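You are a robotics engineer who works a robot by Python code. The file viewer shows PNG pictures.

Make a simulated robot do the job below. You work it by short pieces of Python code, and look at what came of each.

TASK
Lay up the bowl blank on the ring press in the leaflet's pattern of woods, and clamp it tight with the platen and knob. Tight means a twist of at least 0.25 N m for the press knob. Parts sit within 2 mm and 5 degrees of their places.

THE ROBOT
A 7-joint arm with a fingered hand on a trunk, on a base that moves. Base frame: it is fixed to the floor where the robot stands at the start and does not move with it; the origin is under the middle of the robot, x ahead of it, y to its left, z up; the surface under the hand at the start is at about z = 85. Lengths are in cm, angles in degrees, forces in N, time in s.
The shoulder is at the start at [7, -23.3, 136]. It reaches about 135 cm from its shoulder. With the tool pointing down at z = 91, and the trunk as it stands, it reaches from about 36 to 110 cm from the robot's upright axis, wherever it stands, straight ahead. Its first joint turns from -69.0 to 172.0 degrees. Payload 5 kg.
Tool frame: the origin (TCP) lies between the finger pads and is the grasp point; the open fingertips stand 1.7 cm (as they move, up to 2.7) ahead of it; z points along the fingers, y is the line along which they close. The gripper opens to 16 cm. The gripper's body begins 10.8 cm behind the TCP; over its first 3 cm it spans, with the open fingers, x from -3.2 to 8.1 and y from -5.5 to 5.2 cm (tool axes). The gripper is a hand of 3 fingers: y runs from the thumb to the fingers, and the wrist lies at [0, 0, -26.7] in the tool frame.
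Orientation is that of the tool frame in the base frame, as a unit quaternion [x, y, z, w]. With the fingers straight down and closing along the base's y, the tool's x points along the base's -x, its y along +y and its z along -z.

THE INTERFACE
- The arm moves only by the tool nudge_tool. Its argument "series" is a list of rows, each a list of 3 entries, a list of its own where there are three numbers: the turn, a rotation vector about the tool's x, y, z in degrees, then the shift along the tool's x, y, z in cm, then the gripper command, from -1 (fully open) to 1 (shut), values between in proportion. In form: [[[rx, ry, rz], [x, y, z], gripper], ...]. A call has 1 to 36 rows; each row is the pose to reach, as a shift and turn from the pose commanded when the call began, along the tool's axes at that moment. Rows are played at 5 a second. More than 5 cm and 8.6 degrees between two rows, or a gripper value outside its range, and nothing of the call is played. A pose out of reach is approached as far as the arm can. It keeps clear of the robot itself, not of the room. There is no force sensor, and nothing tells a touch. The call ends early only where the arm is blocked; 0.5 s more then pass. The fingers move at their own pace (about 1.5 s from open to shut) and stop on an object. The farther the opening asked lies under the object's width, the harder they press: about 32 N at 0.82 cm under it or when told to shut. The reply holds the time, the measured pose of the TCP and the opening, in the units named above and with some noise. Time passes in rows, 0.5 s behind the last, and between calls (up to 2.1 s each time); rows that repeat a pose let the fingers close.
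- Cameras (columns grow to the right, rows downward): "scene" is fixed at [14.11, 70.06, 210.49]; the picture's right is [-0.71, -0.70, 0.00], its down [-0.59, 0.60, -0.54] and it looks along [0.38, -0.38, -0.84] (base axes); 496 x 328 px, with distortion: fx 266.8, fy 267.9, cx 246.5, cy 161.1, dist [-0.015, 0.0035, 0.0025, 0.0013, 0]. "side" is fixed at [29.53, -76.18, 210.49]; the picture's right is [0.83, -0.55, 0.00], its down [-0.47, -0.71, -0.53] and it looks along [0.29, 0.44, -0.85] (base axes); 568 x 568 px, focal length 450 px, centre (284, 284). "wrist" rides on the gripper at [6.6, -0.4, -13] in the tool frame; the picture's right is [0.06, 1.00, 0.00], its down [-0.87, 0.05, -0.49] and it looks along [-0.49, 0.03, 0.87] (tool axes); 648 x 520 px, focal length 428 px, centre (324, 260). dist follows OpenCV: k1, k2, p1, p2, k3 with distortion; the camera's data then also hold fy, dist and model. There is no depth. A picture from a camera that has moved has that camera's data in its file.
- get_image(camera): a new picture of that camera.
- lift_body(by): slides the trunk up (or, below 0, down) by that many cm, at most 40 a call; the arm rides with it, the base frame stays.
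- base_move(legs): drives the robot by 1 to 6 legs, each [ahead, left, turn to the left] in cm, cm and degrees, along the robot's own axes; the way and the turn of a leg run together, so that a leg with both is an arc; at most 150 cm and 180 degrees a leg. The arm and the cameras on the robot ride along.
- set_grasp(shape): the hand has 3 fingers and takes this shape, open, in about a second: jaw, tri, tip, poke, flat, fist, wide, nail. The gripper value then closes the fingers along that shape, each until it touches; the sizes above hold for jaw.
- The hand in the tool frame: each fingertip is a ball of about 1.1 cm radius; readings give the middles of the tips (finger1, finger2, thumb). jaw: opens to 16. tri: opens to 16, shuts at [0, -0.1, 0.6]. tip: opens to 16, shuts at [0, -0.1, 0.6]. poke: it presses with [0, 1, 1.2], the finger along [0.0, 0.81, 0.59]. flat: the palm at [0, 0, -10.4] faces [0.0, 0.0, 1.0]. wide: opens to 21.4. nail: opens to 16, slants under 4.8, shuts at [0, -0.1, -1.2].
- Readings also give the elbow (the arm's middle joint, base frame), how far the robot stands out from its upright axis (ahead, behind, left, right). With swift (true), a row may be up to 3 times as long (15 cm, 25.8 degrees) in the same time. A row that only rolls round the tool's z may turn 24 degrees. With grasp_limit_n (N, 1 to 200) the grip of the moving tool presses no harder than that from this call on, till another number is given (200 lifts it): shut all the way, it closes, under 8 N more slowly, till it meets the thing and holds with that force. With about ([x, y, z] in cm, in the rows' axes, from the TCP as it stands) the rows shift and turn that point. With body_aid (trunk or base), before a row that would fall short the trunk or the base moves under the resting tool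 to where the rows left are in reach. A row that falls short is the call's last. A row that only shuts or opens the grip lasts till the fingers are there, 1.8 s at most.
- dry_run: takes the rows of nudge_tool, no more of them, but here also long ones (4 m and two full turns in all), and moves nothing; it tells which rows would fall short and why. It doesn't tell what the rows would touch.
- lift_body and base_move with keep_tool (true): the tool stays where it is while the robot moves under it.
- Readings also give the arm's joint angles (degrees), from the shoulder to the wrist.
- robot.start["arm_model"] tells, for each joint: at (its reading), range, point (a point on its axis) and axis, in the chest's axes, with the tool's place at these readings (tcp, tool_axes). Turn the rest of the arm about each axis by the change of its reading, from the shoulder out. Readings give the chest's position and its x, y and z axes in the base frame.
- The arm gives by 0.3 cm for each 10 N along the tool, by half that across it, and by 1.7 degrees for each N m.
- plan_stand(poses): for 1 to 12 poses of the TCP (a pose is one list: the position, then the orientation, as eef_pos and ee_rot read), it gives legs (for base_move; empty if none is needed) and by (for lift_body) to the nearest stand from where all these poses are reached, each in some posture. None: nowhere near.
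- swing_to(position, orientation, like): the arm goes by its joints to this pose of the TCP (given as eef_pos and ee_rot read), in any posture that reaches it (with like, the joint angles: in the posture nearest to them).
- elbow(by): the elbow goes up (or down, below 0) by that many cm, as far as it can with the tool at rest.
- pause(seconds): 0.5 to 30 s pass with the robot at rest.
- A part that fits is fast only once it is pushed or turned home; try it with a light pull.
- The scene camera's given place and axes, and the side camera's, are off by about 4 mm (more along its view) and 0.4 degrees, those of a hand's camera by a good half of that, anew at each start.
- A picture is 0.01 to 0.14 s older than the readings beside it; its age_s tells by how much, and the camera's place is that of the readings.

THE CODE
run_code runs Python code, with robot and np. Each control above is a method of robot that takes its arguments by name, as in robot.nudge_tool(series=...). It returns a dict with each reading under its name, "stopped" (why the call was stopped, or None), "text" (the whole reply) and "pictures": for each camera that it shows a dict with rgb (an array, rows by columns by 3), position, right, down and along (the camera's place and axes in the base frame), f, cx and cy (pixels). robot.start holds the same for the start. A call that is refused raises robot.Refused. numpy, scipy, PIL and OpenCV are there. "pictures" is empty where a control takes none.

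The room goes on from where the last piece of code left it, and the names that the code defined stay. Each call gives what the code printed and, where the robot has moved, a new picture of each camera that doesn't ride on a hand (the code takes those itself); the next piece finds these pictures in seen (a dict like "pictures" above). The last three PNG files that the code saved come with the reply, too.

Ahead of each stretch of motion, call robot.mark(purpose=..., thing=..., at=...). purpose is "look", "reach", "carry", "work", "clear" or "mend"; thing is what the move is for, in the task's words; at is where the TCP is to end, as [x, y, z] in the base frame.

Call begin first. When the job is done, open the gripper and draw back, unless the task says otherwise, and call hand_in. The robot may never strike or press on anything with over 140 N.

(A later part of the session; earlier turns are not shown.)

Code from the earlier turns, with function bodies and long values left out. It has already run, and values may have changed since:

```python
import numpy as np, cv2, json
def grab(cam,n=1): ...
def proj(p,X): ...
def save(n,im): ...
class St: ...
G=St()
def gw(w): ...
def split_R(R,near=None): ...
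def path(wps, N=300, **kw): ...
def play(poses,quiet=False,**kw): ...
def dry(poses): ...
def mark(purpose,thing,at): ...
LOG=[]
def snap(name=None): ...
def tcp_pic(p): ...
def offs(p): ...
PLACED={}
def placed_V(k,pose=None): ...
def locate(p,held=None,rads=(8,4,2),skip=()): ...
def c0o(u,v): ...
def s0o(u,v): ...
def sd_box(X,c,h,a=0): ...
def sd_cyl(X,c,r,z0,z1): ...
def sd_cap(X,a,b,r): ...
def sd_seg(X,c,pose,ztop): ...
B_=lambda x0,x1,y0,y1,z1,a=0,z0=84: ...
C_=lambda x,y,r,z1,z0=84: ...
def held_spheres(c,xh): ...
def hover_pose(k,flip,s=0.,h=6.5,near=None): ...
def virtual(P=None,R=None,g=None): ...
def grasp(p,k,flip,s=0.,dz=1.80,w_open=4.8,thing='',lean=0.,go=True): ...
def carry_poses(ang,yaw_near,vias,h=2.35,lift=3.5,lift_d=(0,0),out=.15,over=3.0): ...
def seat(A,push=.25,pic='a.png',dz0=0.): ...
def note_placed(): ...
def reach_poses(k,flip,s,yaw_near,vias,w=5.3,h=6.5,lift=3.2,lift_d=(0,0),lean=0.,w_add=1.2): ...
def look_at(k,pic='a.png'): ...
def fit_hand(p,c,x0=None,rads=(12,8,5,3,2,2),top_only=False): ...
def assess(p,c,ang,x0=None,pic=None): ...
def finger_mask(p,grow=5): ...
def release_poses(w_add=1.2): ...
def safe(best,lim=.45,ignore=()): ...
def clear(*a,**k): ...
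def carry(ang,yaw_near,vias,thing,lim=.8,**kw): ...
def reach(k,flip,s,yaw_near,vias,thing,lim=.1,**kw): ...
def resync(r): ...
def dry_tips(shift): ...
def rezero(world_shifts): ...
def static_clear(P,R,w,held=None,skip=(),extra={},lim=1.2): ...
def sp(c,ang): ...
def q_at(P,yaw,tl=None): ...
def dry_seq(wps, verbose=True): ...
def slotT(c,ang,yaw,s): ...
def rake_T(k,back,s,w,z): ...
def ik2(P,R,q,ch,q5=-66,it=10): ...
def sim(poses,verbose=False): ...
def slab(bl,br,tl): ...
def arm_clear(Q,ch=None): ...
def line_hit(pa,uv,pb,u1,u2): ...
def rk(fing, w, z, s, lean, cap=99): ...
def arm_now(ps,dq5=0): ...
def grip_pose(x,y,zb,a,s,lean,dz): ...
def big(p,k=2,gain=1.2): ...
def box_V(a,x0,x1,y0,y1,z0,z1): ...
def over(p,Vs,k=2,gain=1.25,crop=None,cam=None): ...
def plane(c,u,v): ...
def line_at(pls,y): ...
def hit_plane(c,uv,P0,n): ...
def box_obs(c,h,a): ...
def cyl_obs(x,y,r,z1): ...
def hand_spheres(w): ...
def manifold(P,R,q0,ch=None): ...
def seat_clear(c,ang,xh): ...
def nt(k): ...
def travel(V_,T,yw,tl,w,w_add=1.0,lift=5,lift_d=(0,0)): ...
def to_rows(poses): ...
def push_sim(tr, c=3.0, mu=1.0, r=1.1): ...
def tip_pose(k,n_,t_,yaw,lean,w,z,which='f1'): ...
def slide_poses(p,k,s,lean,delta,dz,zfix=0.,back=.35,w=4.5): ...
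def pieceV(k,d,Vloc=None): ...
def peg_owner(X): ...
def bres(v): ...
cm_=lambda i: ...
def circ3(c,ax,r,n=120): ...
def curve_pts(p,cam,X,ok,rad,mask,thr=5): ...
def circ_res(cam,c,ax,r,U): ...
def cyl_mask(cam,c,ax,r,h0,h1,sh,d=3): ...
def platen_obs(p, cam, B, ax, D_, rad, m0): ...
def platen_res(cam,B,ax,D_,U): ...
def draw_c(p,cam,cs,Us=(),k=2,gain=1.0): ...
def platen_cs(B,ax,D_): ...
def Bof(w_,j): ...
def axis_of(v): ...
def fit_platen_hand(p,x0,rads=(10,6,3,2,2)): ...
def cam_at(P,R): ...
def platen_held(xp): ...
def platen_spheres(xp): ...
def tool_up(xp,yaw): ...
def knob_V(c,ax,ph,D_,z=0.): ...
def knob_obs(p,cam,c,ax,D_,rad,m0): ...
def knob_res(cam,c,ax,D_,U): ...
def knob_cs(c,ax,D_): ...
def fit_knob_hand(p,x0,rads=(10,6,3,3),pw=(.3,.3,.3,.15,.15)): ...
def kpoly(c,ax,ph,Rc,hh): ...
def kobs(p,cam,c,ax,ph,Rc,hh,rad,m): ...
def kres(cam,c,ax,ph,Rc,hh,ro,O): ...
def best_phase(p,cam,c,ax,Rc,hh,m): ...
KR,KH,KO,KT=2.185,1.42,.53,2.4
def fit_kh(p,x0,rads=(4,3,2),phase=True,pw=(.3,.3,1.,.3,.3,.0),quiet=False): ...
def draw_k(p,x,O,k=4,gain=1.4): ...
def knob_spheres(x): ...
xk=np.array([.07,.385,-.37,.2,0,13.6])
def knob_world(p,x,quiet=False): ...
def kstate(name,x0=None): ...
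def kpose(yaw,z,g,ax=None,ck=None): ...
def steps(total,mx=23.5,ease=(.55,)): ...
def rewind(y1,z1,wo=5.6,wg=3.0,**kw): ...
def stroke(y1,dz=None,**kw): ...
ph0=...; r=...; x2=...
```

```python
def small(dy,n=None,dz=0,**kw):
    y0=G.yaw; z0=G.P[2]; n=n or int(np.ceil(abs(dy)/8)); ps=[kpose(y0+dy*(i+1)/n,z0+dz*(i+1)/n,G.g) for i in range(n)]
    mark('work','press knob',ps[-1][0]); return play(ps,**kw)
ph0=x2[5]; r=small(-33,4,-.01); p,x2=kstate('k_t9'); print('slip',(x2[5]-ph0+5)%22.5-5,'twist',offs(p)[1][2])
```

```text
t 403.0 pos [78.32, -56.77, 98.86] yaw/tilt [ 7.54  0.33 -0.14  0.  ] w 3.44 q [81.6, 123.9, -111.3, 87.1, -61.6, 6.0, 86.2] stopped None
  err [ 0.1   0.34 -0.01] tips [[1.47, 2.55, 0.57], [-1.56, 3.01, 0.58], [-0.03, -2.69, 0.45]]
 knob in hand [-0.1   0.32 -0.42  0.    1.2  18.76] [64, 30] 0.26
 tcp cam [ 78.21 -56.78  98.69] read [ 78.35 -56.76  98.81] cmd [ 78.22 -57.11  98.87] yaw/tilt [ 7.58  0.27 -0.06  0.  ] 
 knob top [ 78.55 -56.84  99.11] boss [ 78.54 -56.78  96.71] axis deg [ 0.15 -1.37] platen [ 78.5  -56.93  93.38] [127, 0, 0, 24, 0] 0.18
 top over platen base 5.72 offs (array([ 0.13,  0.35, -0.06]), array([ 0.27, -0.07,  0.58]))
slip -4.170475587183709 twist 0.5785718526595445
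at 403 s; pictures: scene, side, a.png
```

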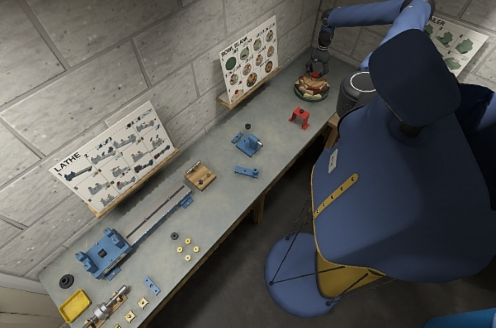

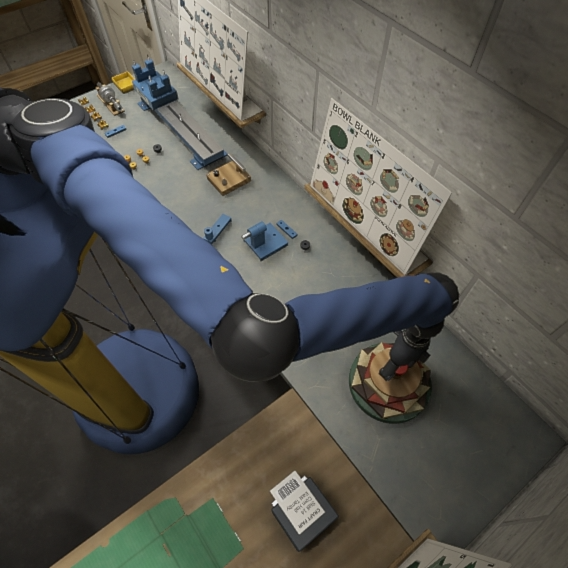

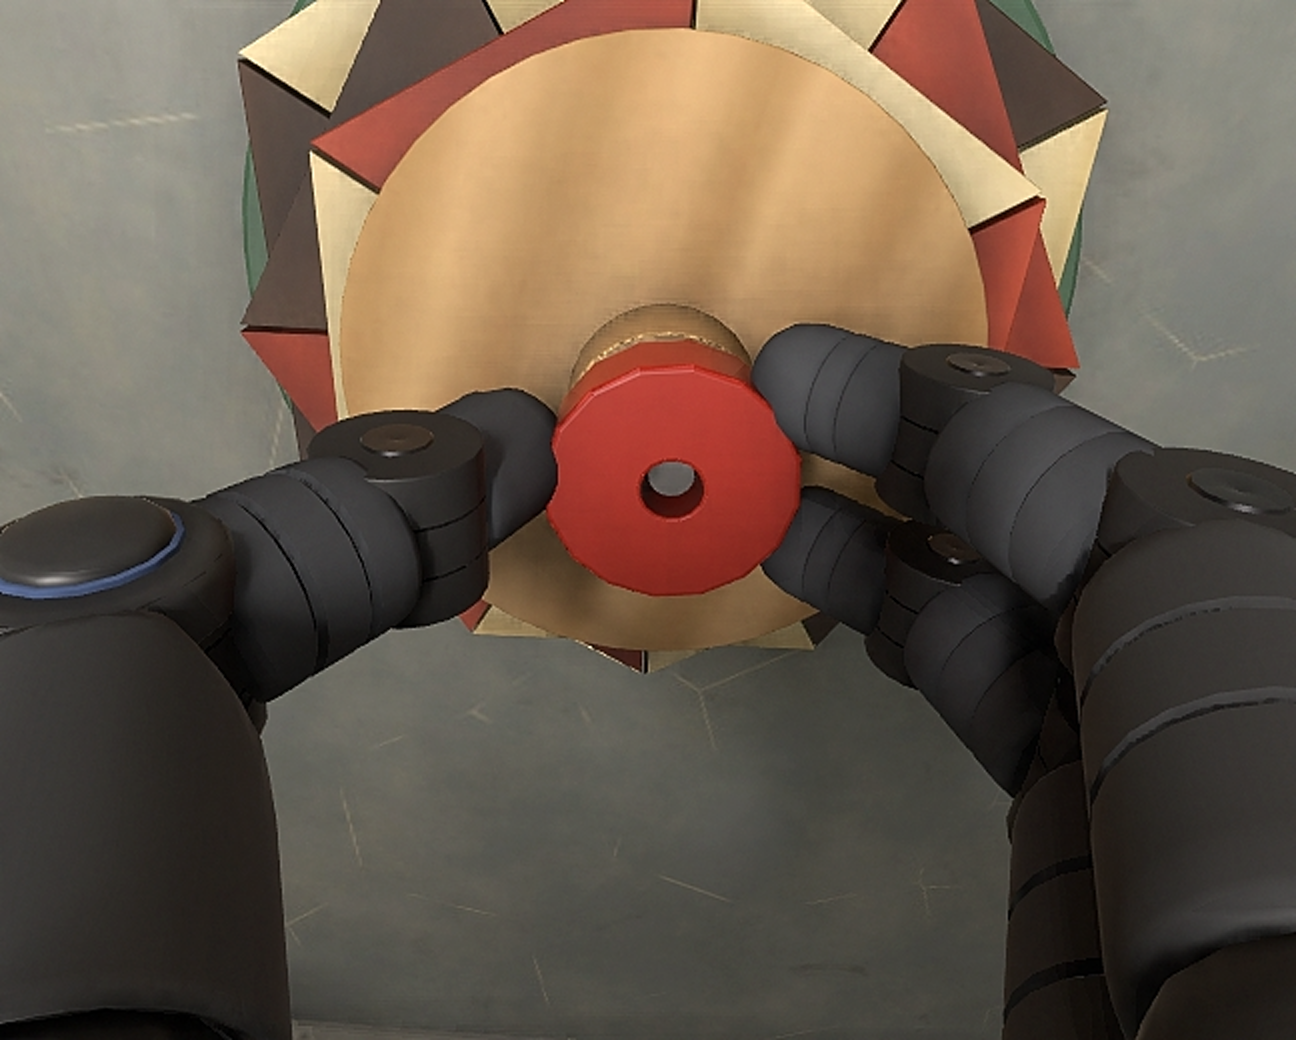

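```python
for q in LOG[-12:]:
    if q['name'] and q['name'].startswith('k_'):
        print(q['name'],round(split_R(q['cmd'][1])[0]),offs(q)[1].round(2),end=' ')
        import io,contextlib
        b=io.StringIO()
        with contextlib.redirect_stdout(b): locate(q,kpoly(xk[:3],axis_of(xk),xk[5],KR+.4,KH+.2))
        print(b.getvalue().split('pegs')[0])
save('a.png',np.hstack([draw_k(LOG[-2],*fit_kh(LOG[-2],xk),gain=1.0),draw_k(LOG[-1],*fit_kh(LOG[-1],xk),gain=1.0)]))
```

```text
k_t3 -60 [-0.13  0.23 -0.37]  locate: shift [-0.15  0.02  0.07] turn [ 0.1  -0.21  0.01] 
k_g2 -98 [ 0.17  0.14 -0.09]  locate: shift [-0.03 -0.04 -0.04] turn [0.05 0.02 0.03] 
k_t4 -62 [ 0.09 -0.18 -0.35]  locate: shift [-0.22  0.04  0.1 ] turn [ 0.12 -0.13  0.04] 
k_g3 -96 [-0.08  0.39 -0.06]  locate: shift [-0.11  0.07 -0.12] turn [0.1  0.01 0.04] 
k_t5 -64 [-0.16 -0.27 -0.26]  locate: shift [-0.19  0.04  0.06] turn [ 0.19 -0.19 -0.08] 
k_g4 -96 [ 0.1  -0.09 -0.16]  locate: shift [-0.18  0.1   0.03] turn [0.19 0.04 0.06] 
k_t6 73 [ 0.16 -0.24  0.02]  locate: shift [-0.04  0.06 -0.06] turn [-0.2   0.19  0.01] 
k_t7 -64 [-0.2  -0.26 -0.35]  locate: shift [-0.22 -0.    0.06] turn [ 0.24 -0.13  0.05] 
k_g5 -96 [ 0.07  0.16 -0.01]  locate: shift [-0.06 -0.11 -0.06] turn [0.06 0.01 0.06] 
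k_t8 152 [ 0.3   0.22 -0.08]  locate: shift [-0.07 -0.01 -0.09] turn [-0.12  0.06  0.07] 
k_t8 40 [ 0.08 -0.35  0.07]  locate: shift [-0.1  -0.03 -0.1 ] turn [-0.18  0.23  0.33] 
k_t9 7 [ 0.27 -0.07  0.58]  locate: shift [-0.14 -0.   -0.13] turn [-0.08  0.05  0.11] 
 knob in hand [ 0.07  0.44 -0.18  0.61  0.2   0.32] [65, 30] 0.11
 knob in hand [-0.08  0.32 -0.47 -0.85  1.9  17.15] [67, 30] 0.17
at 403 s; pictures: a.png
```

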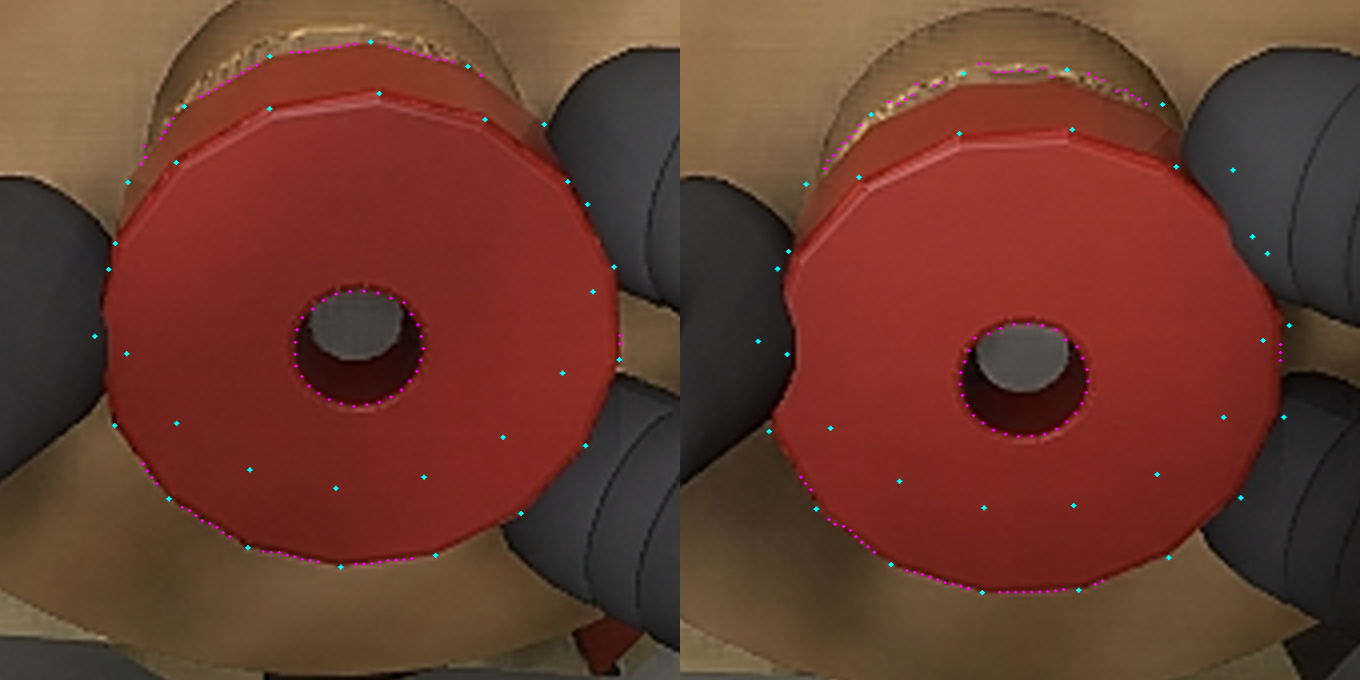

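```python
ph0=17.2; y0=G.yaw; z0=G.P[2]; g=gw(2.5)
ps=[(G.P.copy(),G.R.copy(),g)]+[kpose(y0-d,z0,g) for d in (5,10,15)]
mark('work','press knob',ps[-1][0]); r=play(ps,grasp_limit_n=28)
p,x2=kstate('k_t10',np.array([-.1,.32,-.2,0,0,0])); print('slip',(x2[5]-ph0+5)%22.5-5,'twist',offs(p)[1][2]); save('b.png',draw_k(p,*fit_kh(p,x2,rads=(2,2)),gain=1.0))
```

```text
t 404.2 pos [78.32, -56.76, 98.73] yaw/tilt [-7.22  0.25  0.07  0.  ] w 3.44 q [83.8, 124.4, -111.3, 86.9, -63.5, 4.8, 100.1] stopped None
  err [ 0.13  0.24 -0.14] tips [[1.57, 2.56, 0.55], [-1.56, 3.01, 0.58], [-0.05, -2.56, 0.4]]
 knob in hand [-0.21  0.36 -0.25 -0.12  0.06 19.11] [69, 30] 0.2
 tcp cam [ 78.19 -56.68  98.65] read [ 78.25 -56.7   98.72] cmd [ 78.19 -57.    98.87] yaw/tilt [-7.12  0.13 -0.06  0.  ] 
 knob top [ 78.53 -56.93  98.9 ] boss [ 78.54 -56.92  96.5 ] axis deg [-0.24 -0.15] platen [ 78.48 -56.92  93.36] [125, 0, 0, 25, 0] 0.18
 top over platen base 5.54 offs (array([ 0.06,  0.3 , -0.14]), array([ 0.13, -0.07,  0.88]))
slip 1.9050757316295268 twist 0.8773931327137174
 knob in hand [-0.22  0.36 -0.23 -0.09 -0.03 19.08] [70, 30] 0.16
at 404 s; pictures: scene, side, a.png, b.png
```

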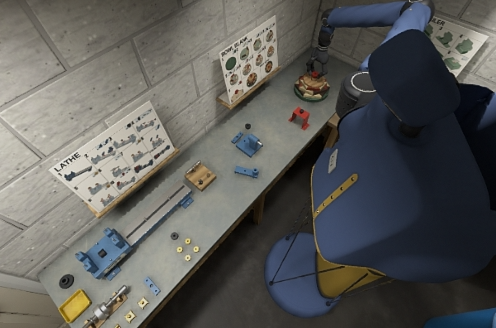

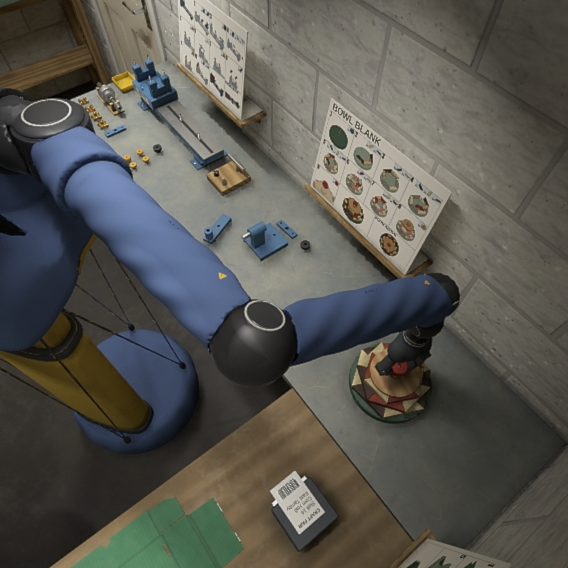

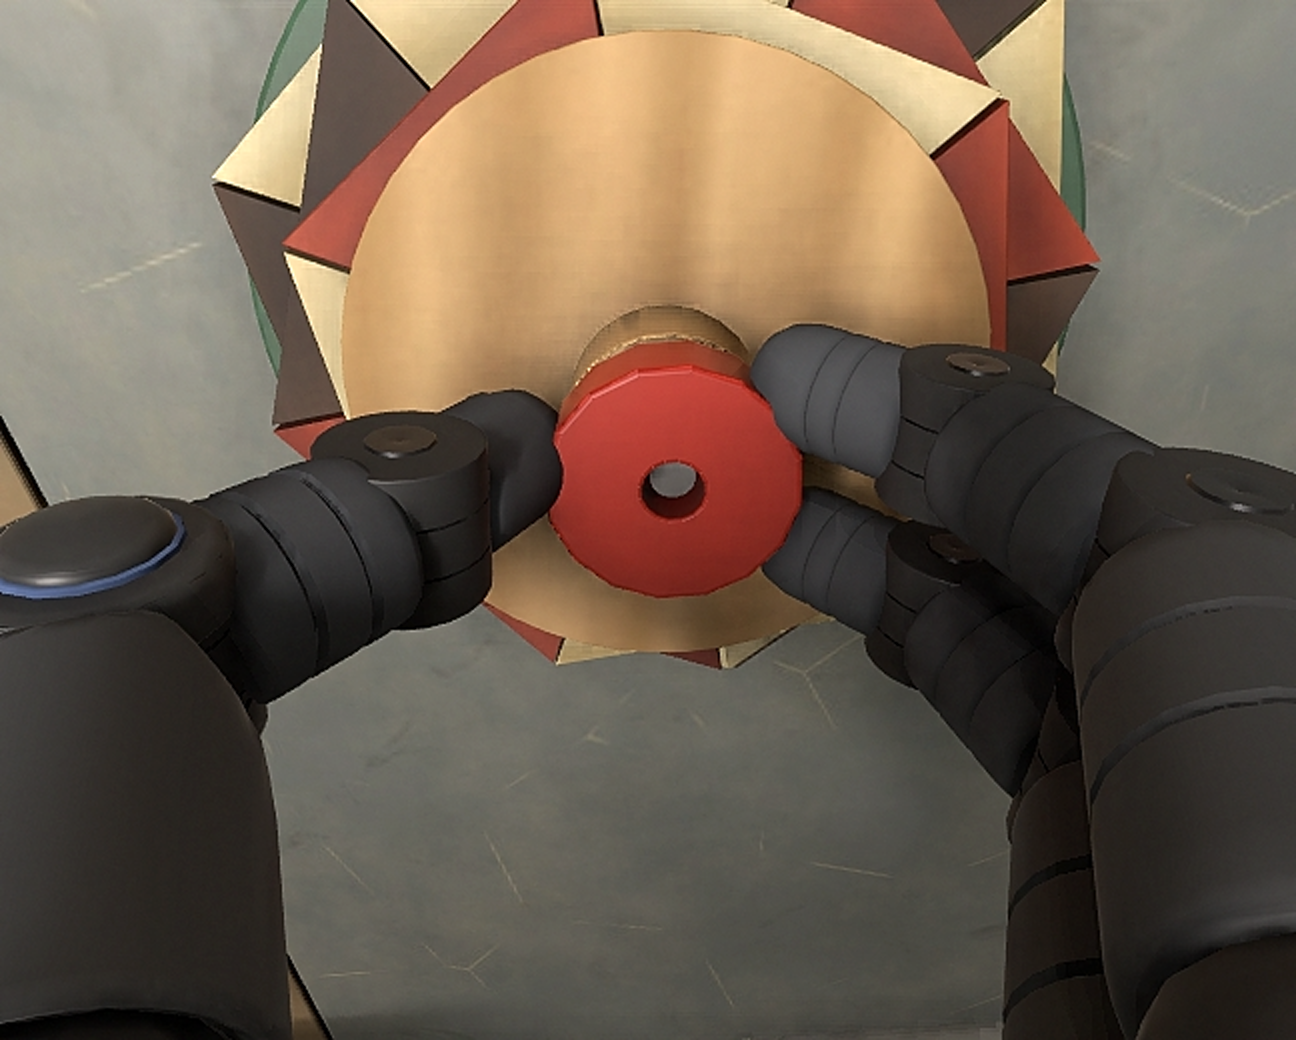

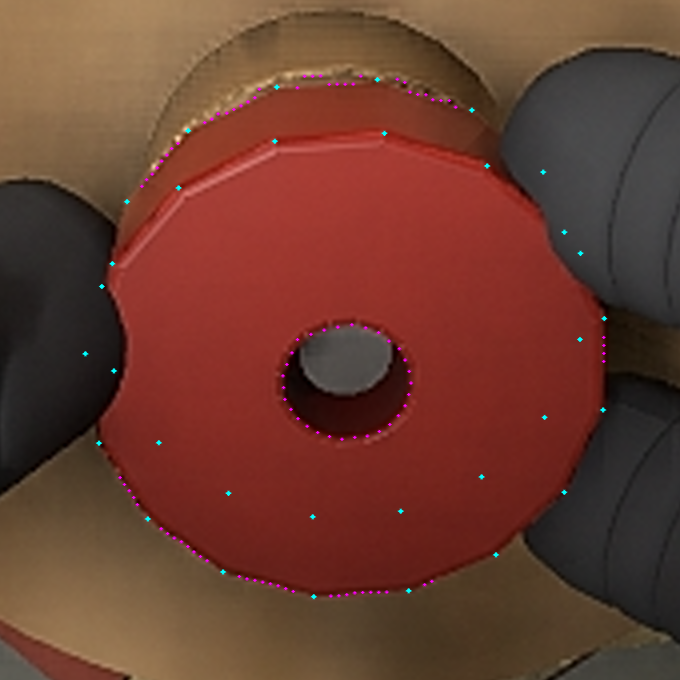

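```python
P0=G.P.copy(); y0=G.yaw; Pe=np.array([74.5,-49.,114.])
open_row=[(P0.copy(),G.R.copy(),gw(6.5))]
g_old=G.g; G.g=gw(6.5)
ps=open_row+path([(P0+[0,0,2.5],y0,None,gw(8),1.5),(P0+[-.8,1.5,8],y0,None,gw(11)),(Pe,y0,None,gw(14))])
G.g=g_old
clear(ps,skip=('rod',),lim=4); print(arm_now(ps)); dry(ps); assert safe(G.best,.5)
mark('clear','press knob',Pe); r=play(ps)
p=snap('final'); save('a.png',big(p,2,1.1)); s=grab('side',3); save('b.png',big(s,2,1.0)); c=grab('scene',3); save('c.png',big(c,2,1.0))
```

```text
clearance {'platen': (0.89, 0, 'hand0'), 'Sm1': (3.95, 0, 'hand30'), 'Sm2': (3.92, 0, 'hand15'), 'Sr2': (3.91, 0, 'hand0')}
 as is: end [ 67. 132. -91. 106. -68.   9. 114.] arm {}
22.9
9 every row is in reach
fingertips at the last pose, as now bent (base frame): [[77.1, -47.9, 113.4], [77.2, -50.9, 113.3], [71.9, -48.7, 113.5]]
t 408.1 pos [74.33, -49.0, 113.99] yaw/tilt [-7.95 -0.08  0.09  0.  ] w 13.97 q [68.1, 132.4, -91.5, 106.0, -68.6, 8.8, 113.0] stopped None
  err [-0.17  0.   -0.01] tips [[1.54, 8.1, 0.59], [-1.53, 8.09, 0.56], [0.03, -8.31, 0.54]]
at 408 s; pictures: scene, side, a.png, b.png, c.png
```

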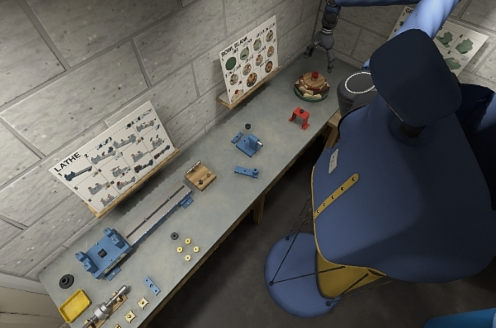

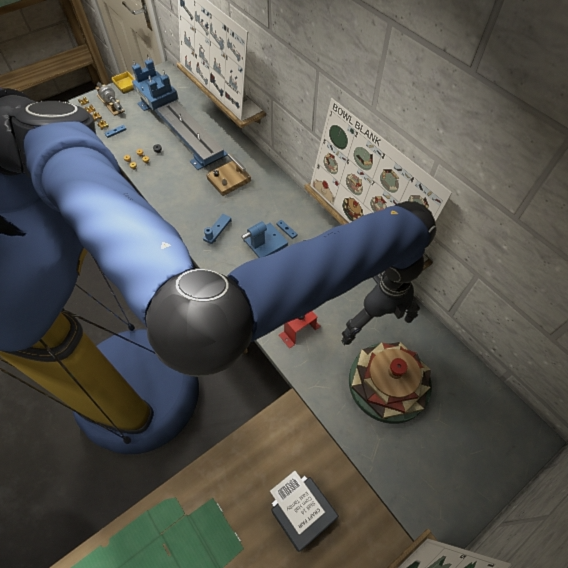

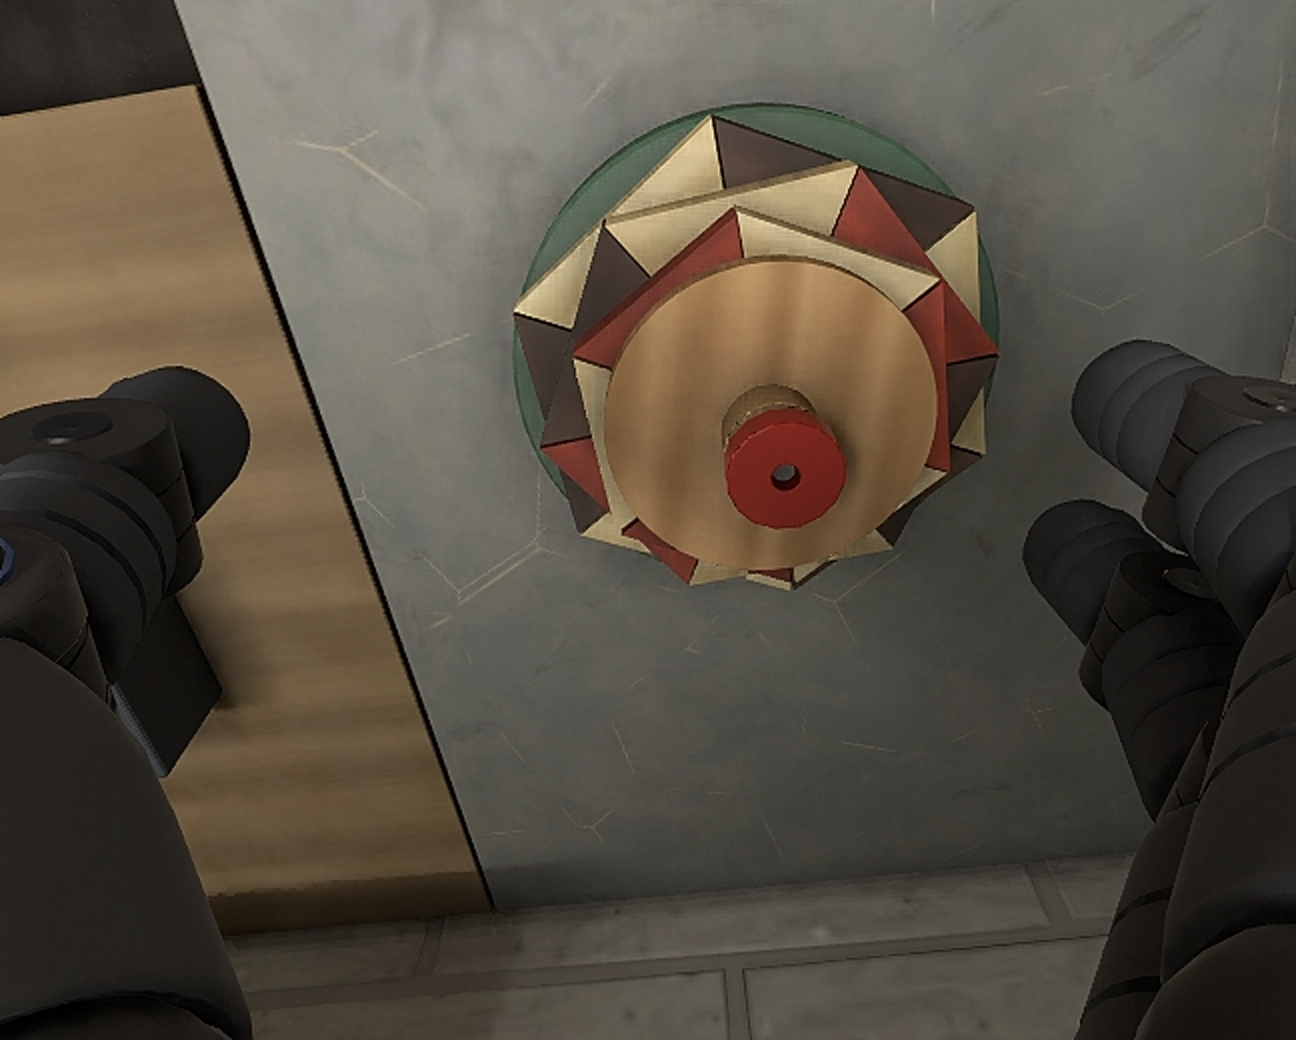

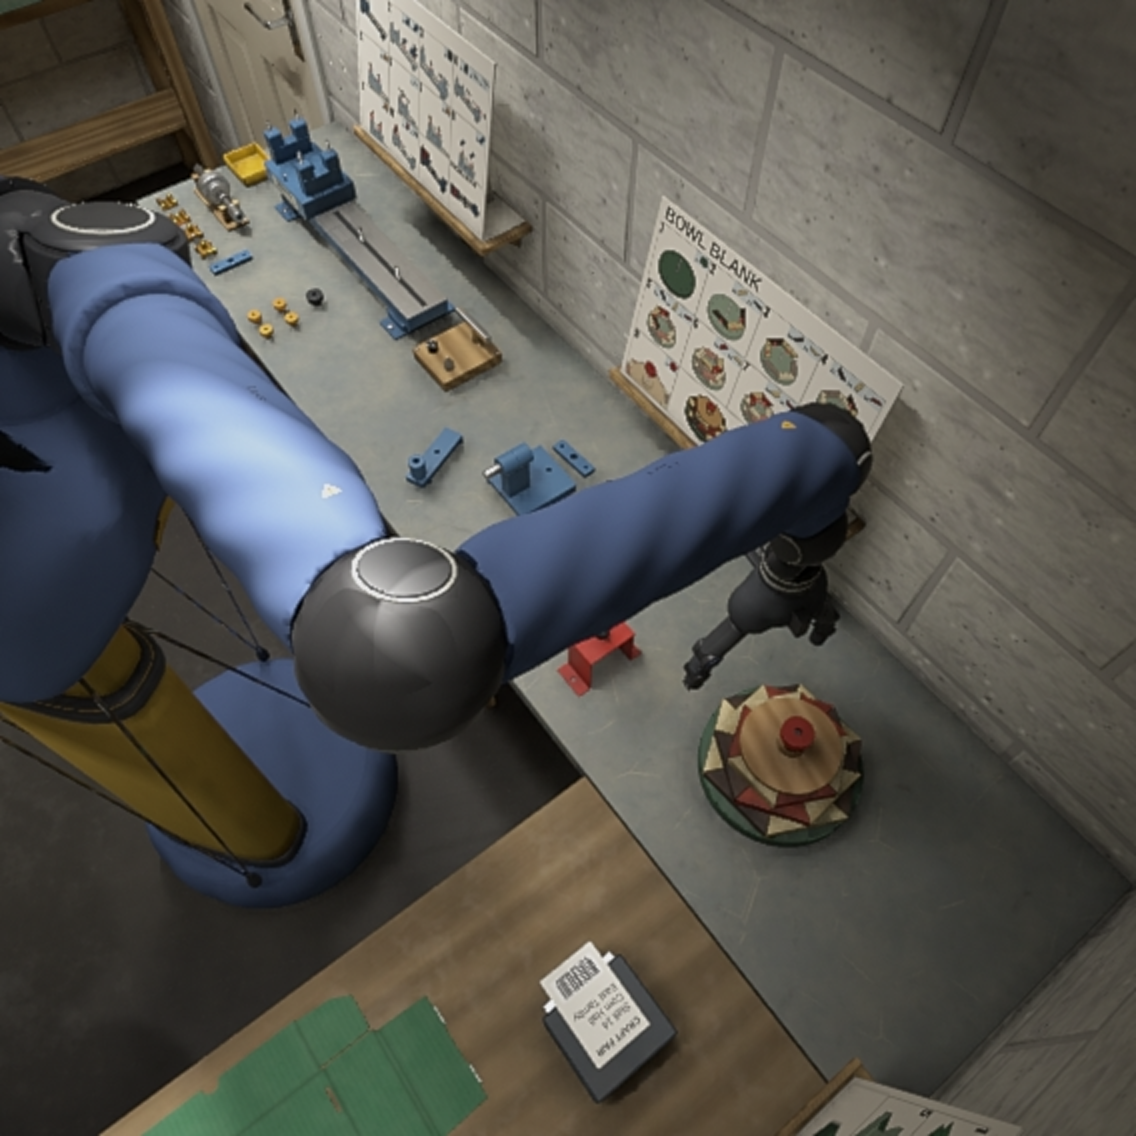

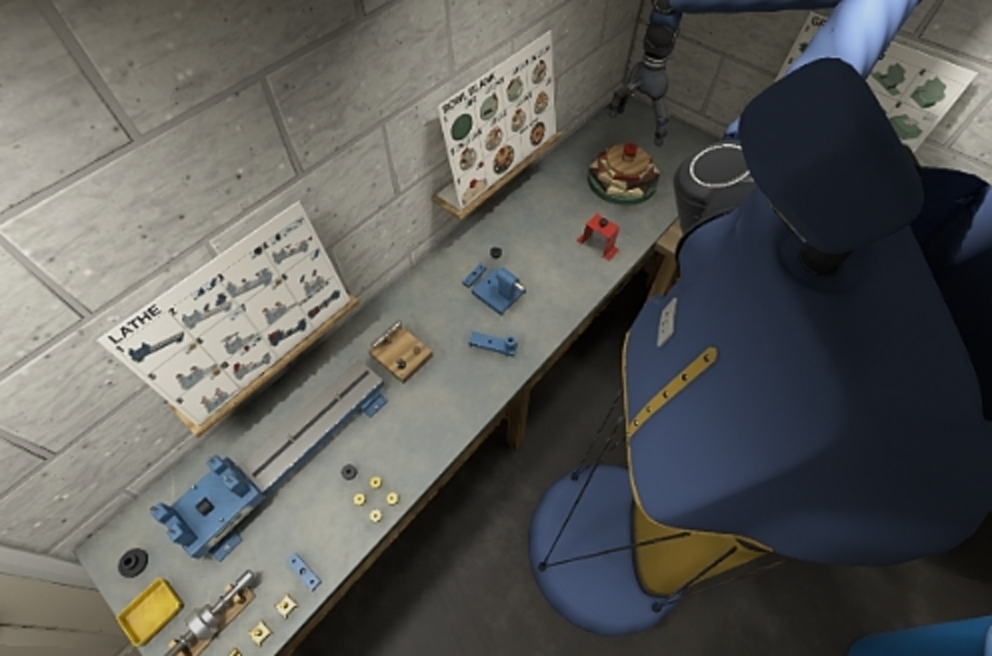

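```python
p=dict(grab('wrist',4)); p['cmd']=(G.P.copy(),G.R.copy())
top=np.array([78.58,-56.93,98.9]); Pt,Rt=tcp_pic(p)
xf=np.r_[Rt.T@(top-Pt),0,0,0]
cam,ob=locate(p,kpoly(xf[:3],axis_of(xf),0,KR+.2,2.4),rads=(4,2,2))
x3,O=fit_kh(p,xf,rads=(4,3,2),pw=(.3,.3,3.,3,3,0))
pb=[q for q in LOG if q['name']=='k_t10'][-1]
yb=split_R(tcp_pic(pb)[1],0)[0]; yn=split_R(Rt,0)[0]
print('world phase before',(19.1+yb)%22.5,'after',(x3[5]+yn)%22.5)
im=big(p,4,1.1)
for k in PLACED:
    uv=proj(cam,placed_V(k)[:4])
    for u in uv: cv2.circle(im,(int(u[0]*4),int(u[1]*4)),3,(0,255,255),-1)
save('a.png',im[160:1240,960:2080])
s0=robot.start['pictures']; 
save('b.png',np.hstack([big(s0['side'],1.5,1.0),big(s,1.5,1.0)])); save('c.png',np.vstack([big(s0['scene'],2,1.0),big(c,2,1.0)]))
```

```text
Traceback (most recent call last):
  File "code26", line 17, in press_obs
    a,b,c=_po(p,cam,held,rad,skip); return a,np.zeros((0,2)),c
          ~~~^^^^^^^^^^^^^^^^^^^^^
  File "code25", line 56, in press_obs
    m=occl(p,cam,held); sh=m.shape; PM={k:poly_mask(cam,placed_V(k),sh,3) for k in PLACED}
  File "code25", line 49, in occl
    sh=p['rgb'].shape[:2]; m=finger_mask(p,3)
                             ~~~~~~~~~~~^^^^^
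  File "code46", line 6, in finger_mask
    t=np.array(p['read']['fingertips'])
               ~^^^^^^^^
KeyError: 'read'
at 408 s; pictures: none, as the robot has not moved
```

```python
p['read']={k:v for k,v in G.r.items() if k!='pictures'}
cam,ob=locate(p,kpoly(xf[:3],axis_of(xf),0,KR+.2,2.4),rads=(4,2,2))
x3,O=fit_kh(p,xf,rads=(4,3,2),pw=(.3,.3,3.,3,3,0))
pb=[q for q in LOG if q['name']=='k_t10'][-1]
yb=split_R(tcp_pic(pb)[1],0)[0]; yn=split_R(Rt,0)[0]
print('world phase before',(19.1+yb)%22.5,'after',(x3[5]+yn)%22.5)
im=big(p,4,1.1)
for k in PLACED:
    uv=proj(cam,placed_V(k)[:4])
    for u in uv: cv2.circle(im,(int(u[0]*4),int(u[1]*4)),3,(0,255,255),-1)
save('a.png',im[160:1240,960:2080])
s0=robot.start['pictures']; 
save('b.png',np.hstack([big(s0['side'],1.5,1.0),big(s,1.5,1.0)])); save('c.png',np.vstack([big(s0['scene'],2,1.0),big(c,2,1.0)]))
```

```text
locate: shift [-0.07 -0.14 -0.19] turn [-0.05  0.16  0.02] pegs [] rim 0 edges {'Lw1': (18, 0.27), 'Lm1': (11, 0.32), 'Lw2': (3, 0.12), 'Lm2': (18, 0.12), 'Mr2': (15, 0.2), 'Mw2': (16, 0.54), 'Mm1': (11, 0.26), 'Mr1': (24, 0.25), 'Mw1': (20, 0.29), 'Sr1': (19, 0.46), 'Sm1': (20, 0.59), 'Sm2': (21, 0.29), 'Sr2': (22, 0.28), 'Sr3': (21, 0.79)}
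 knob in hand [-7.33  5.44 15.15 -0.02 -0.02 -4.97] [26, 30] 0.11
world phase before 11.977393597497134 after 9.543173127606531
at 408 s; pictures: a.png, b.png, c.png
```

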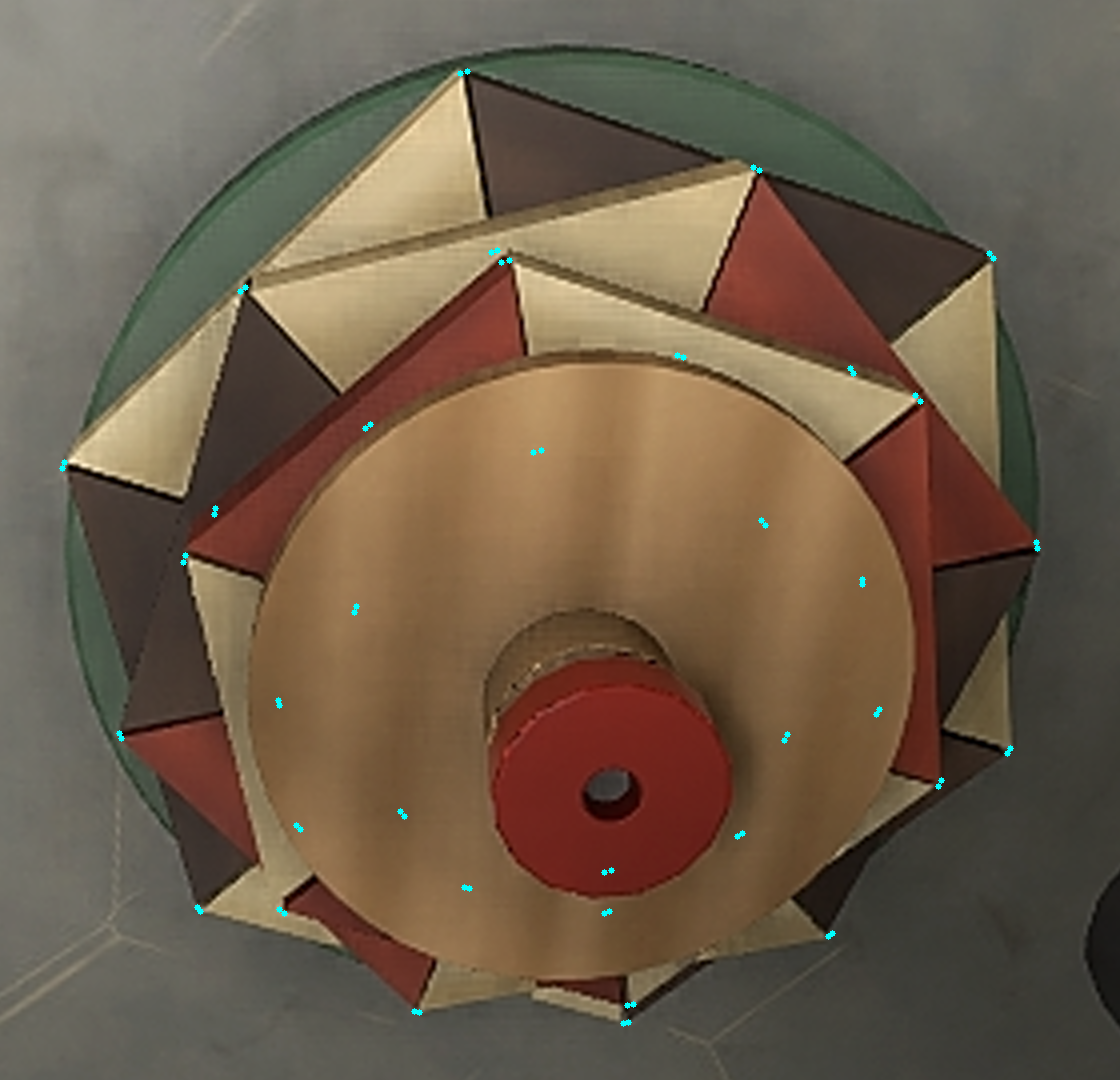

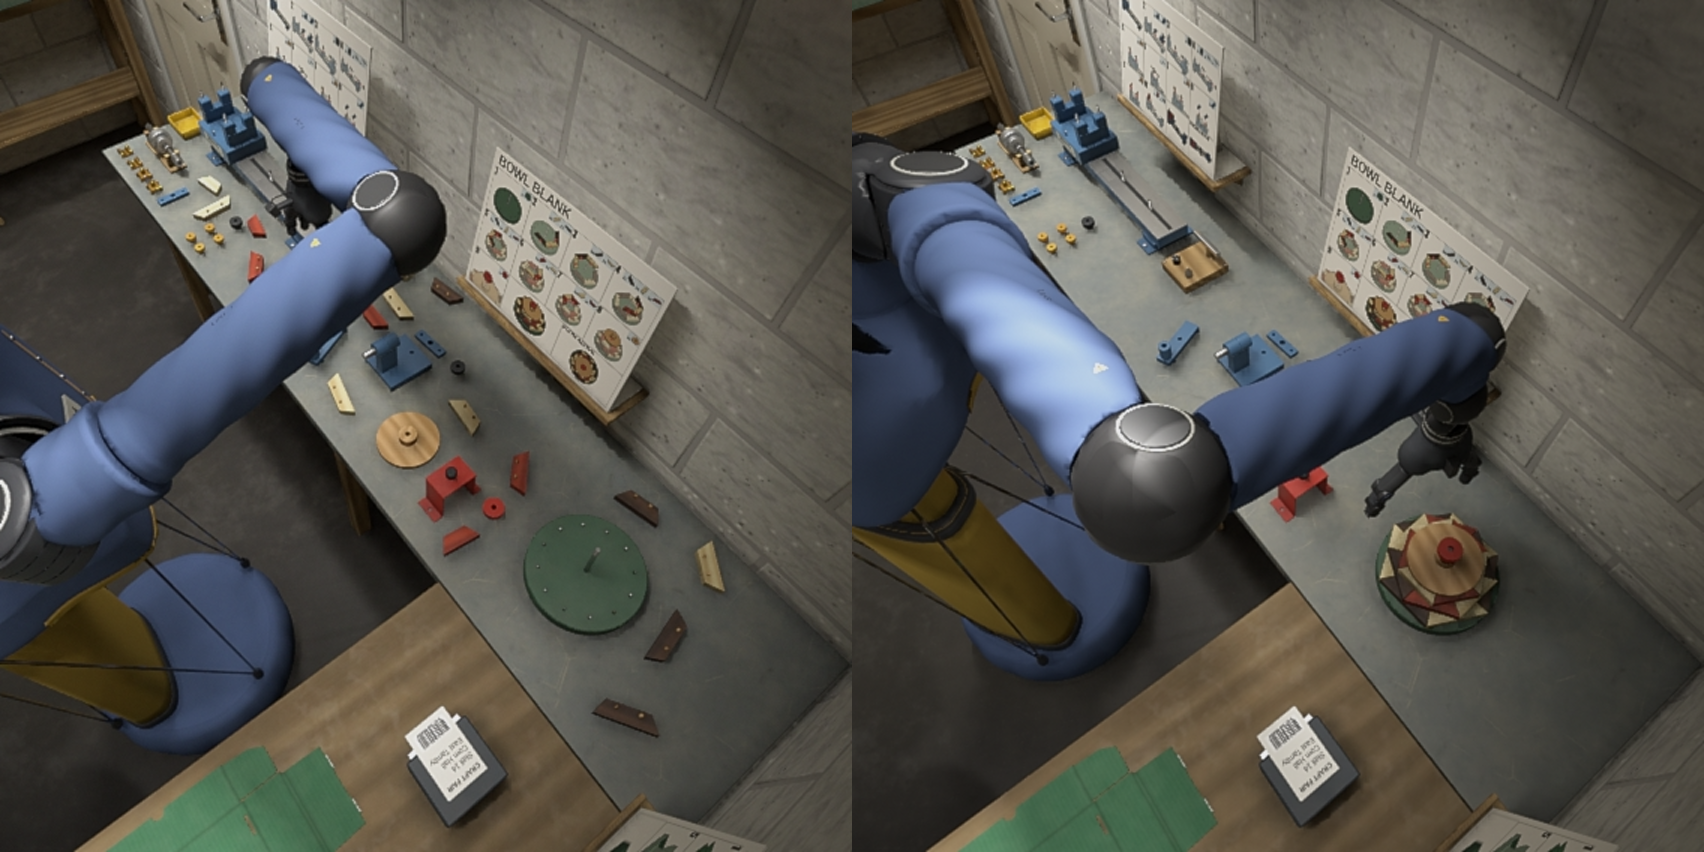

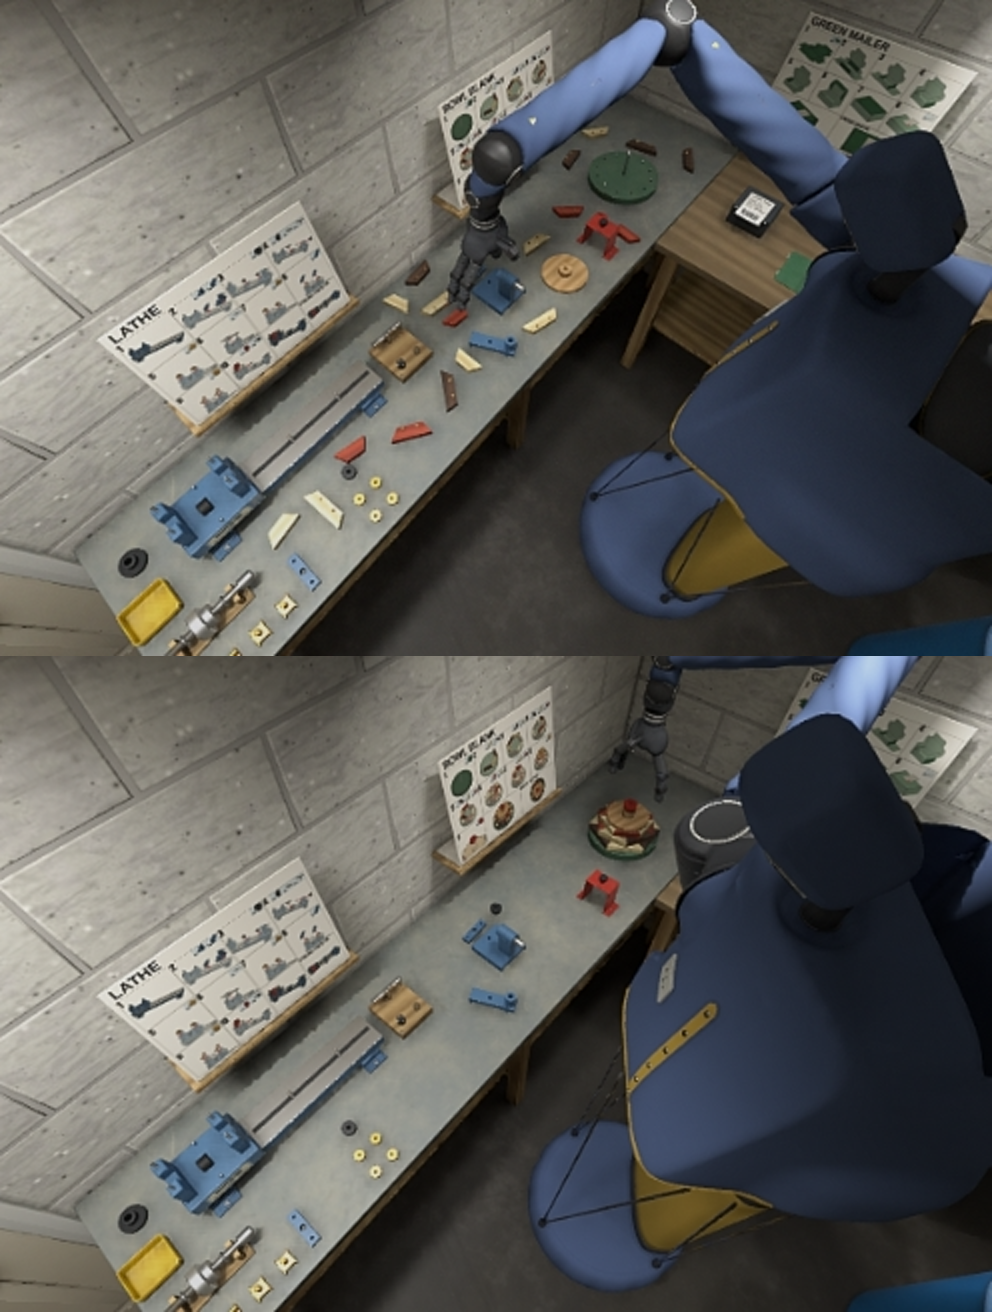

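Request:
hand_in()

```text
Handed in.
```

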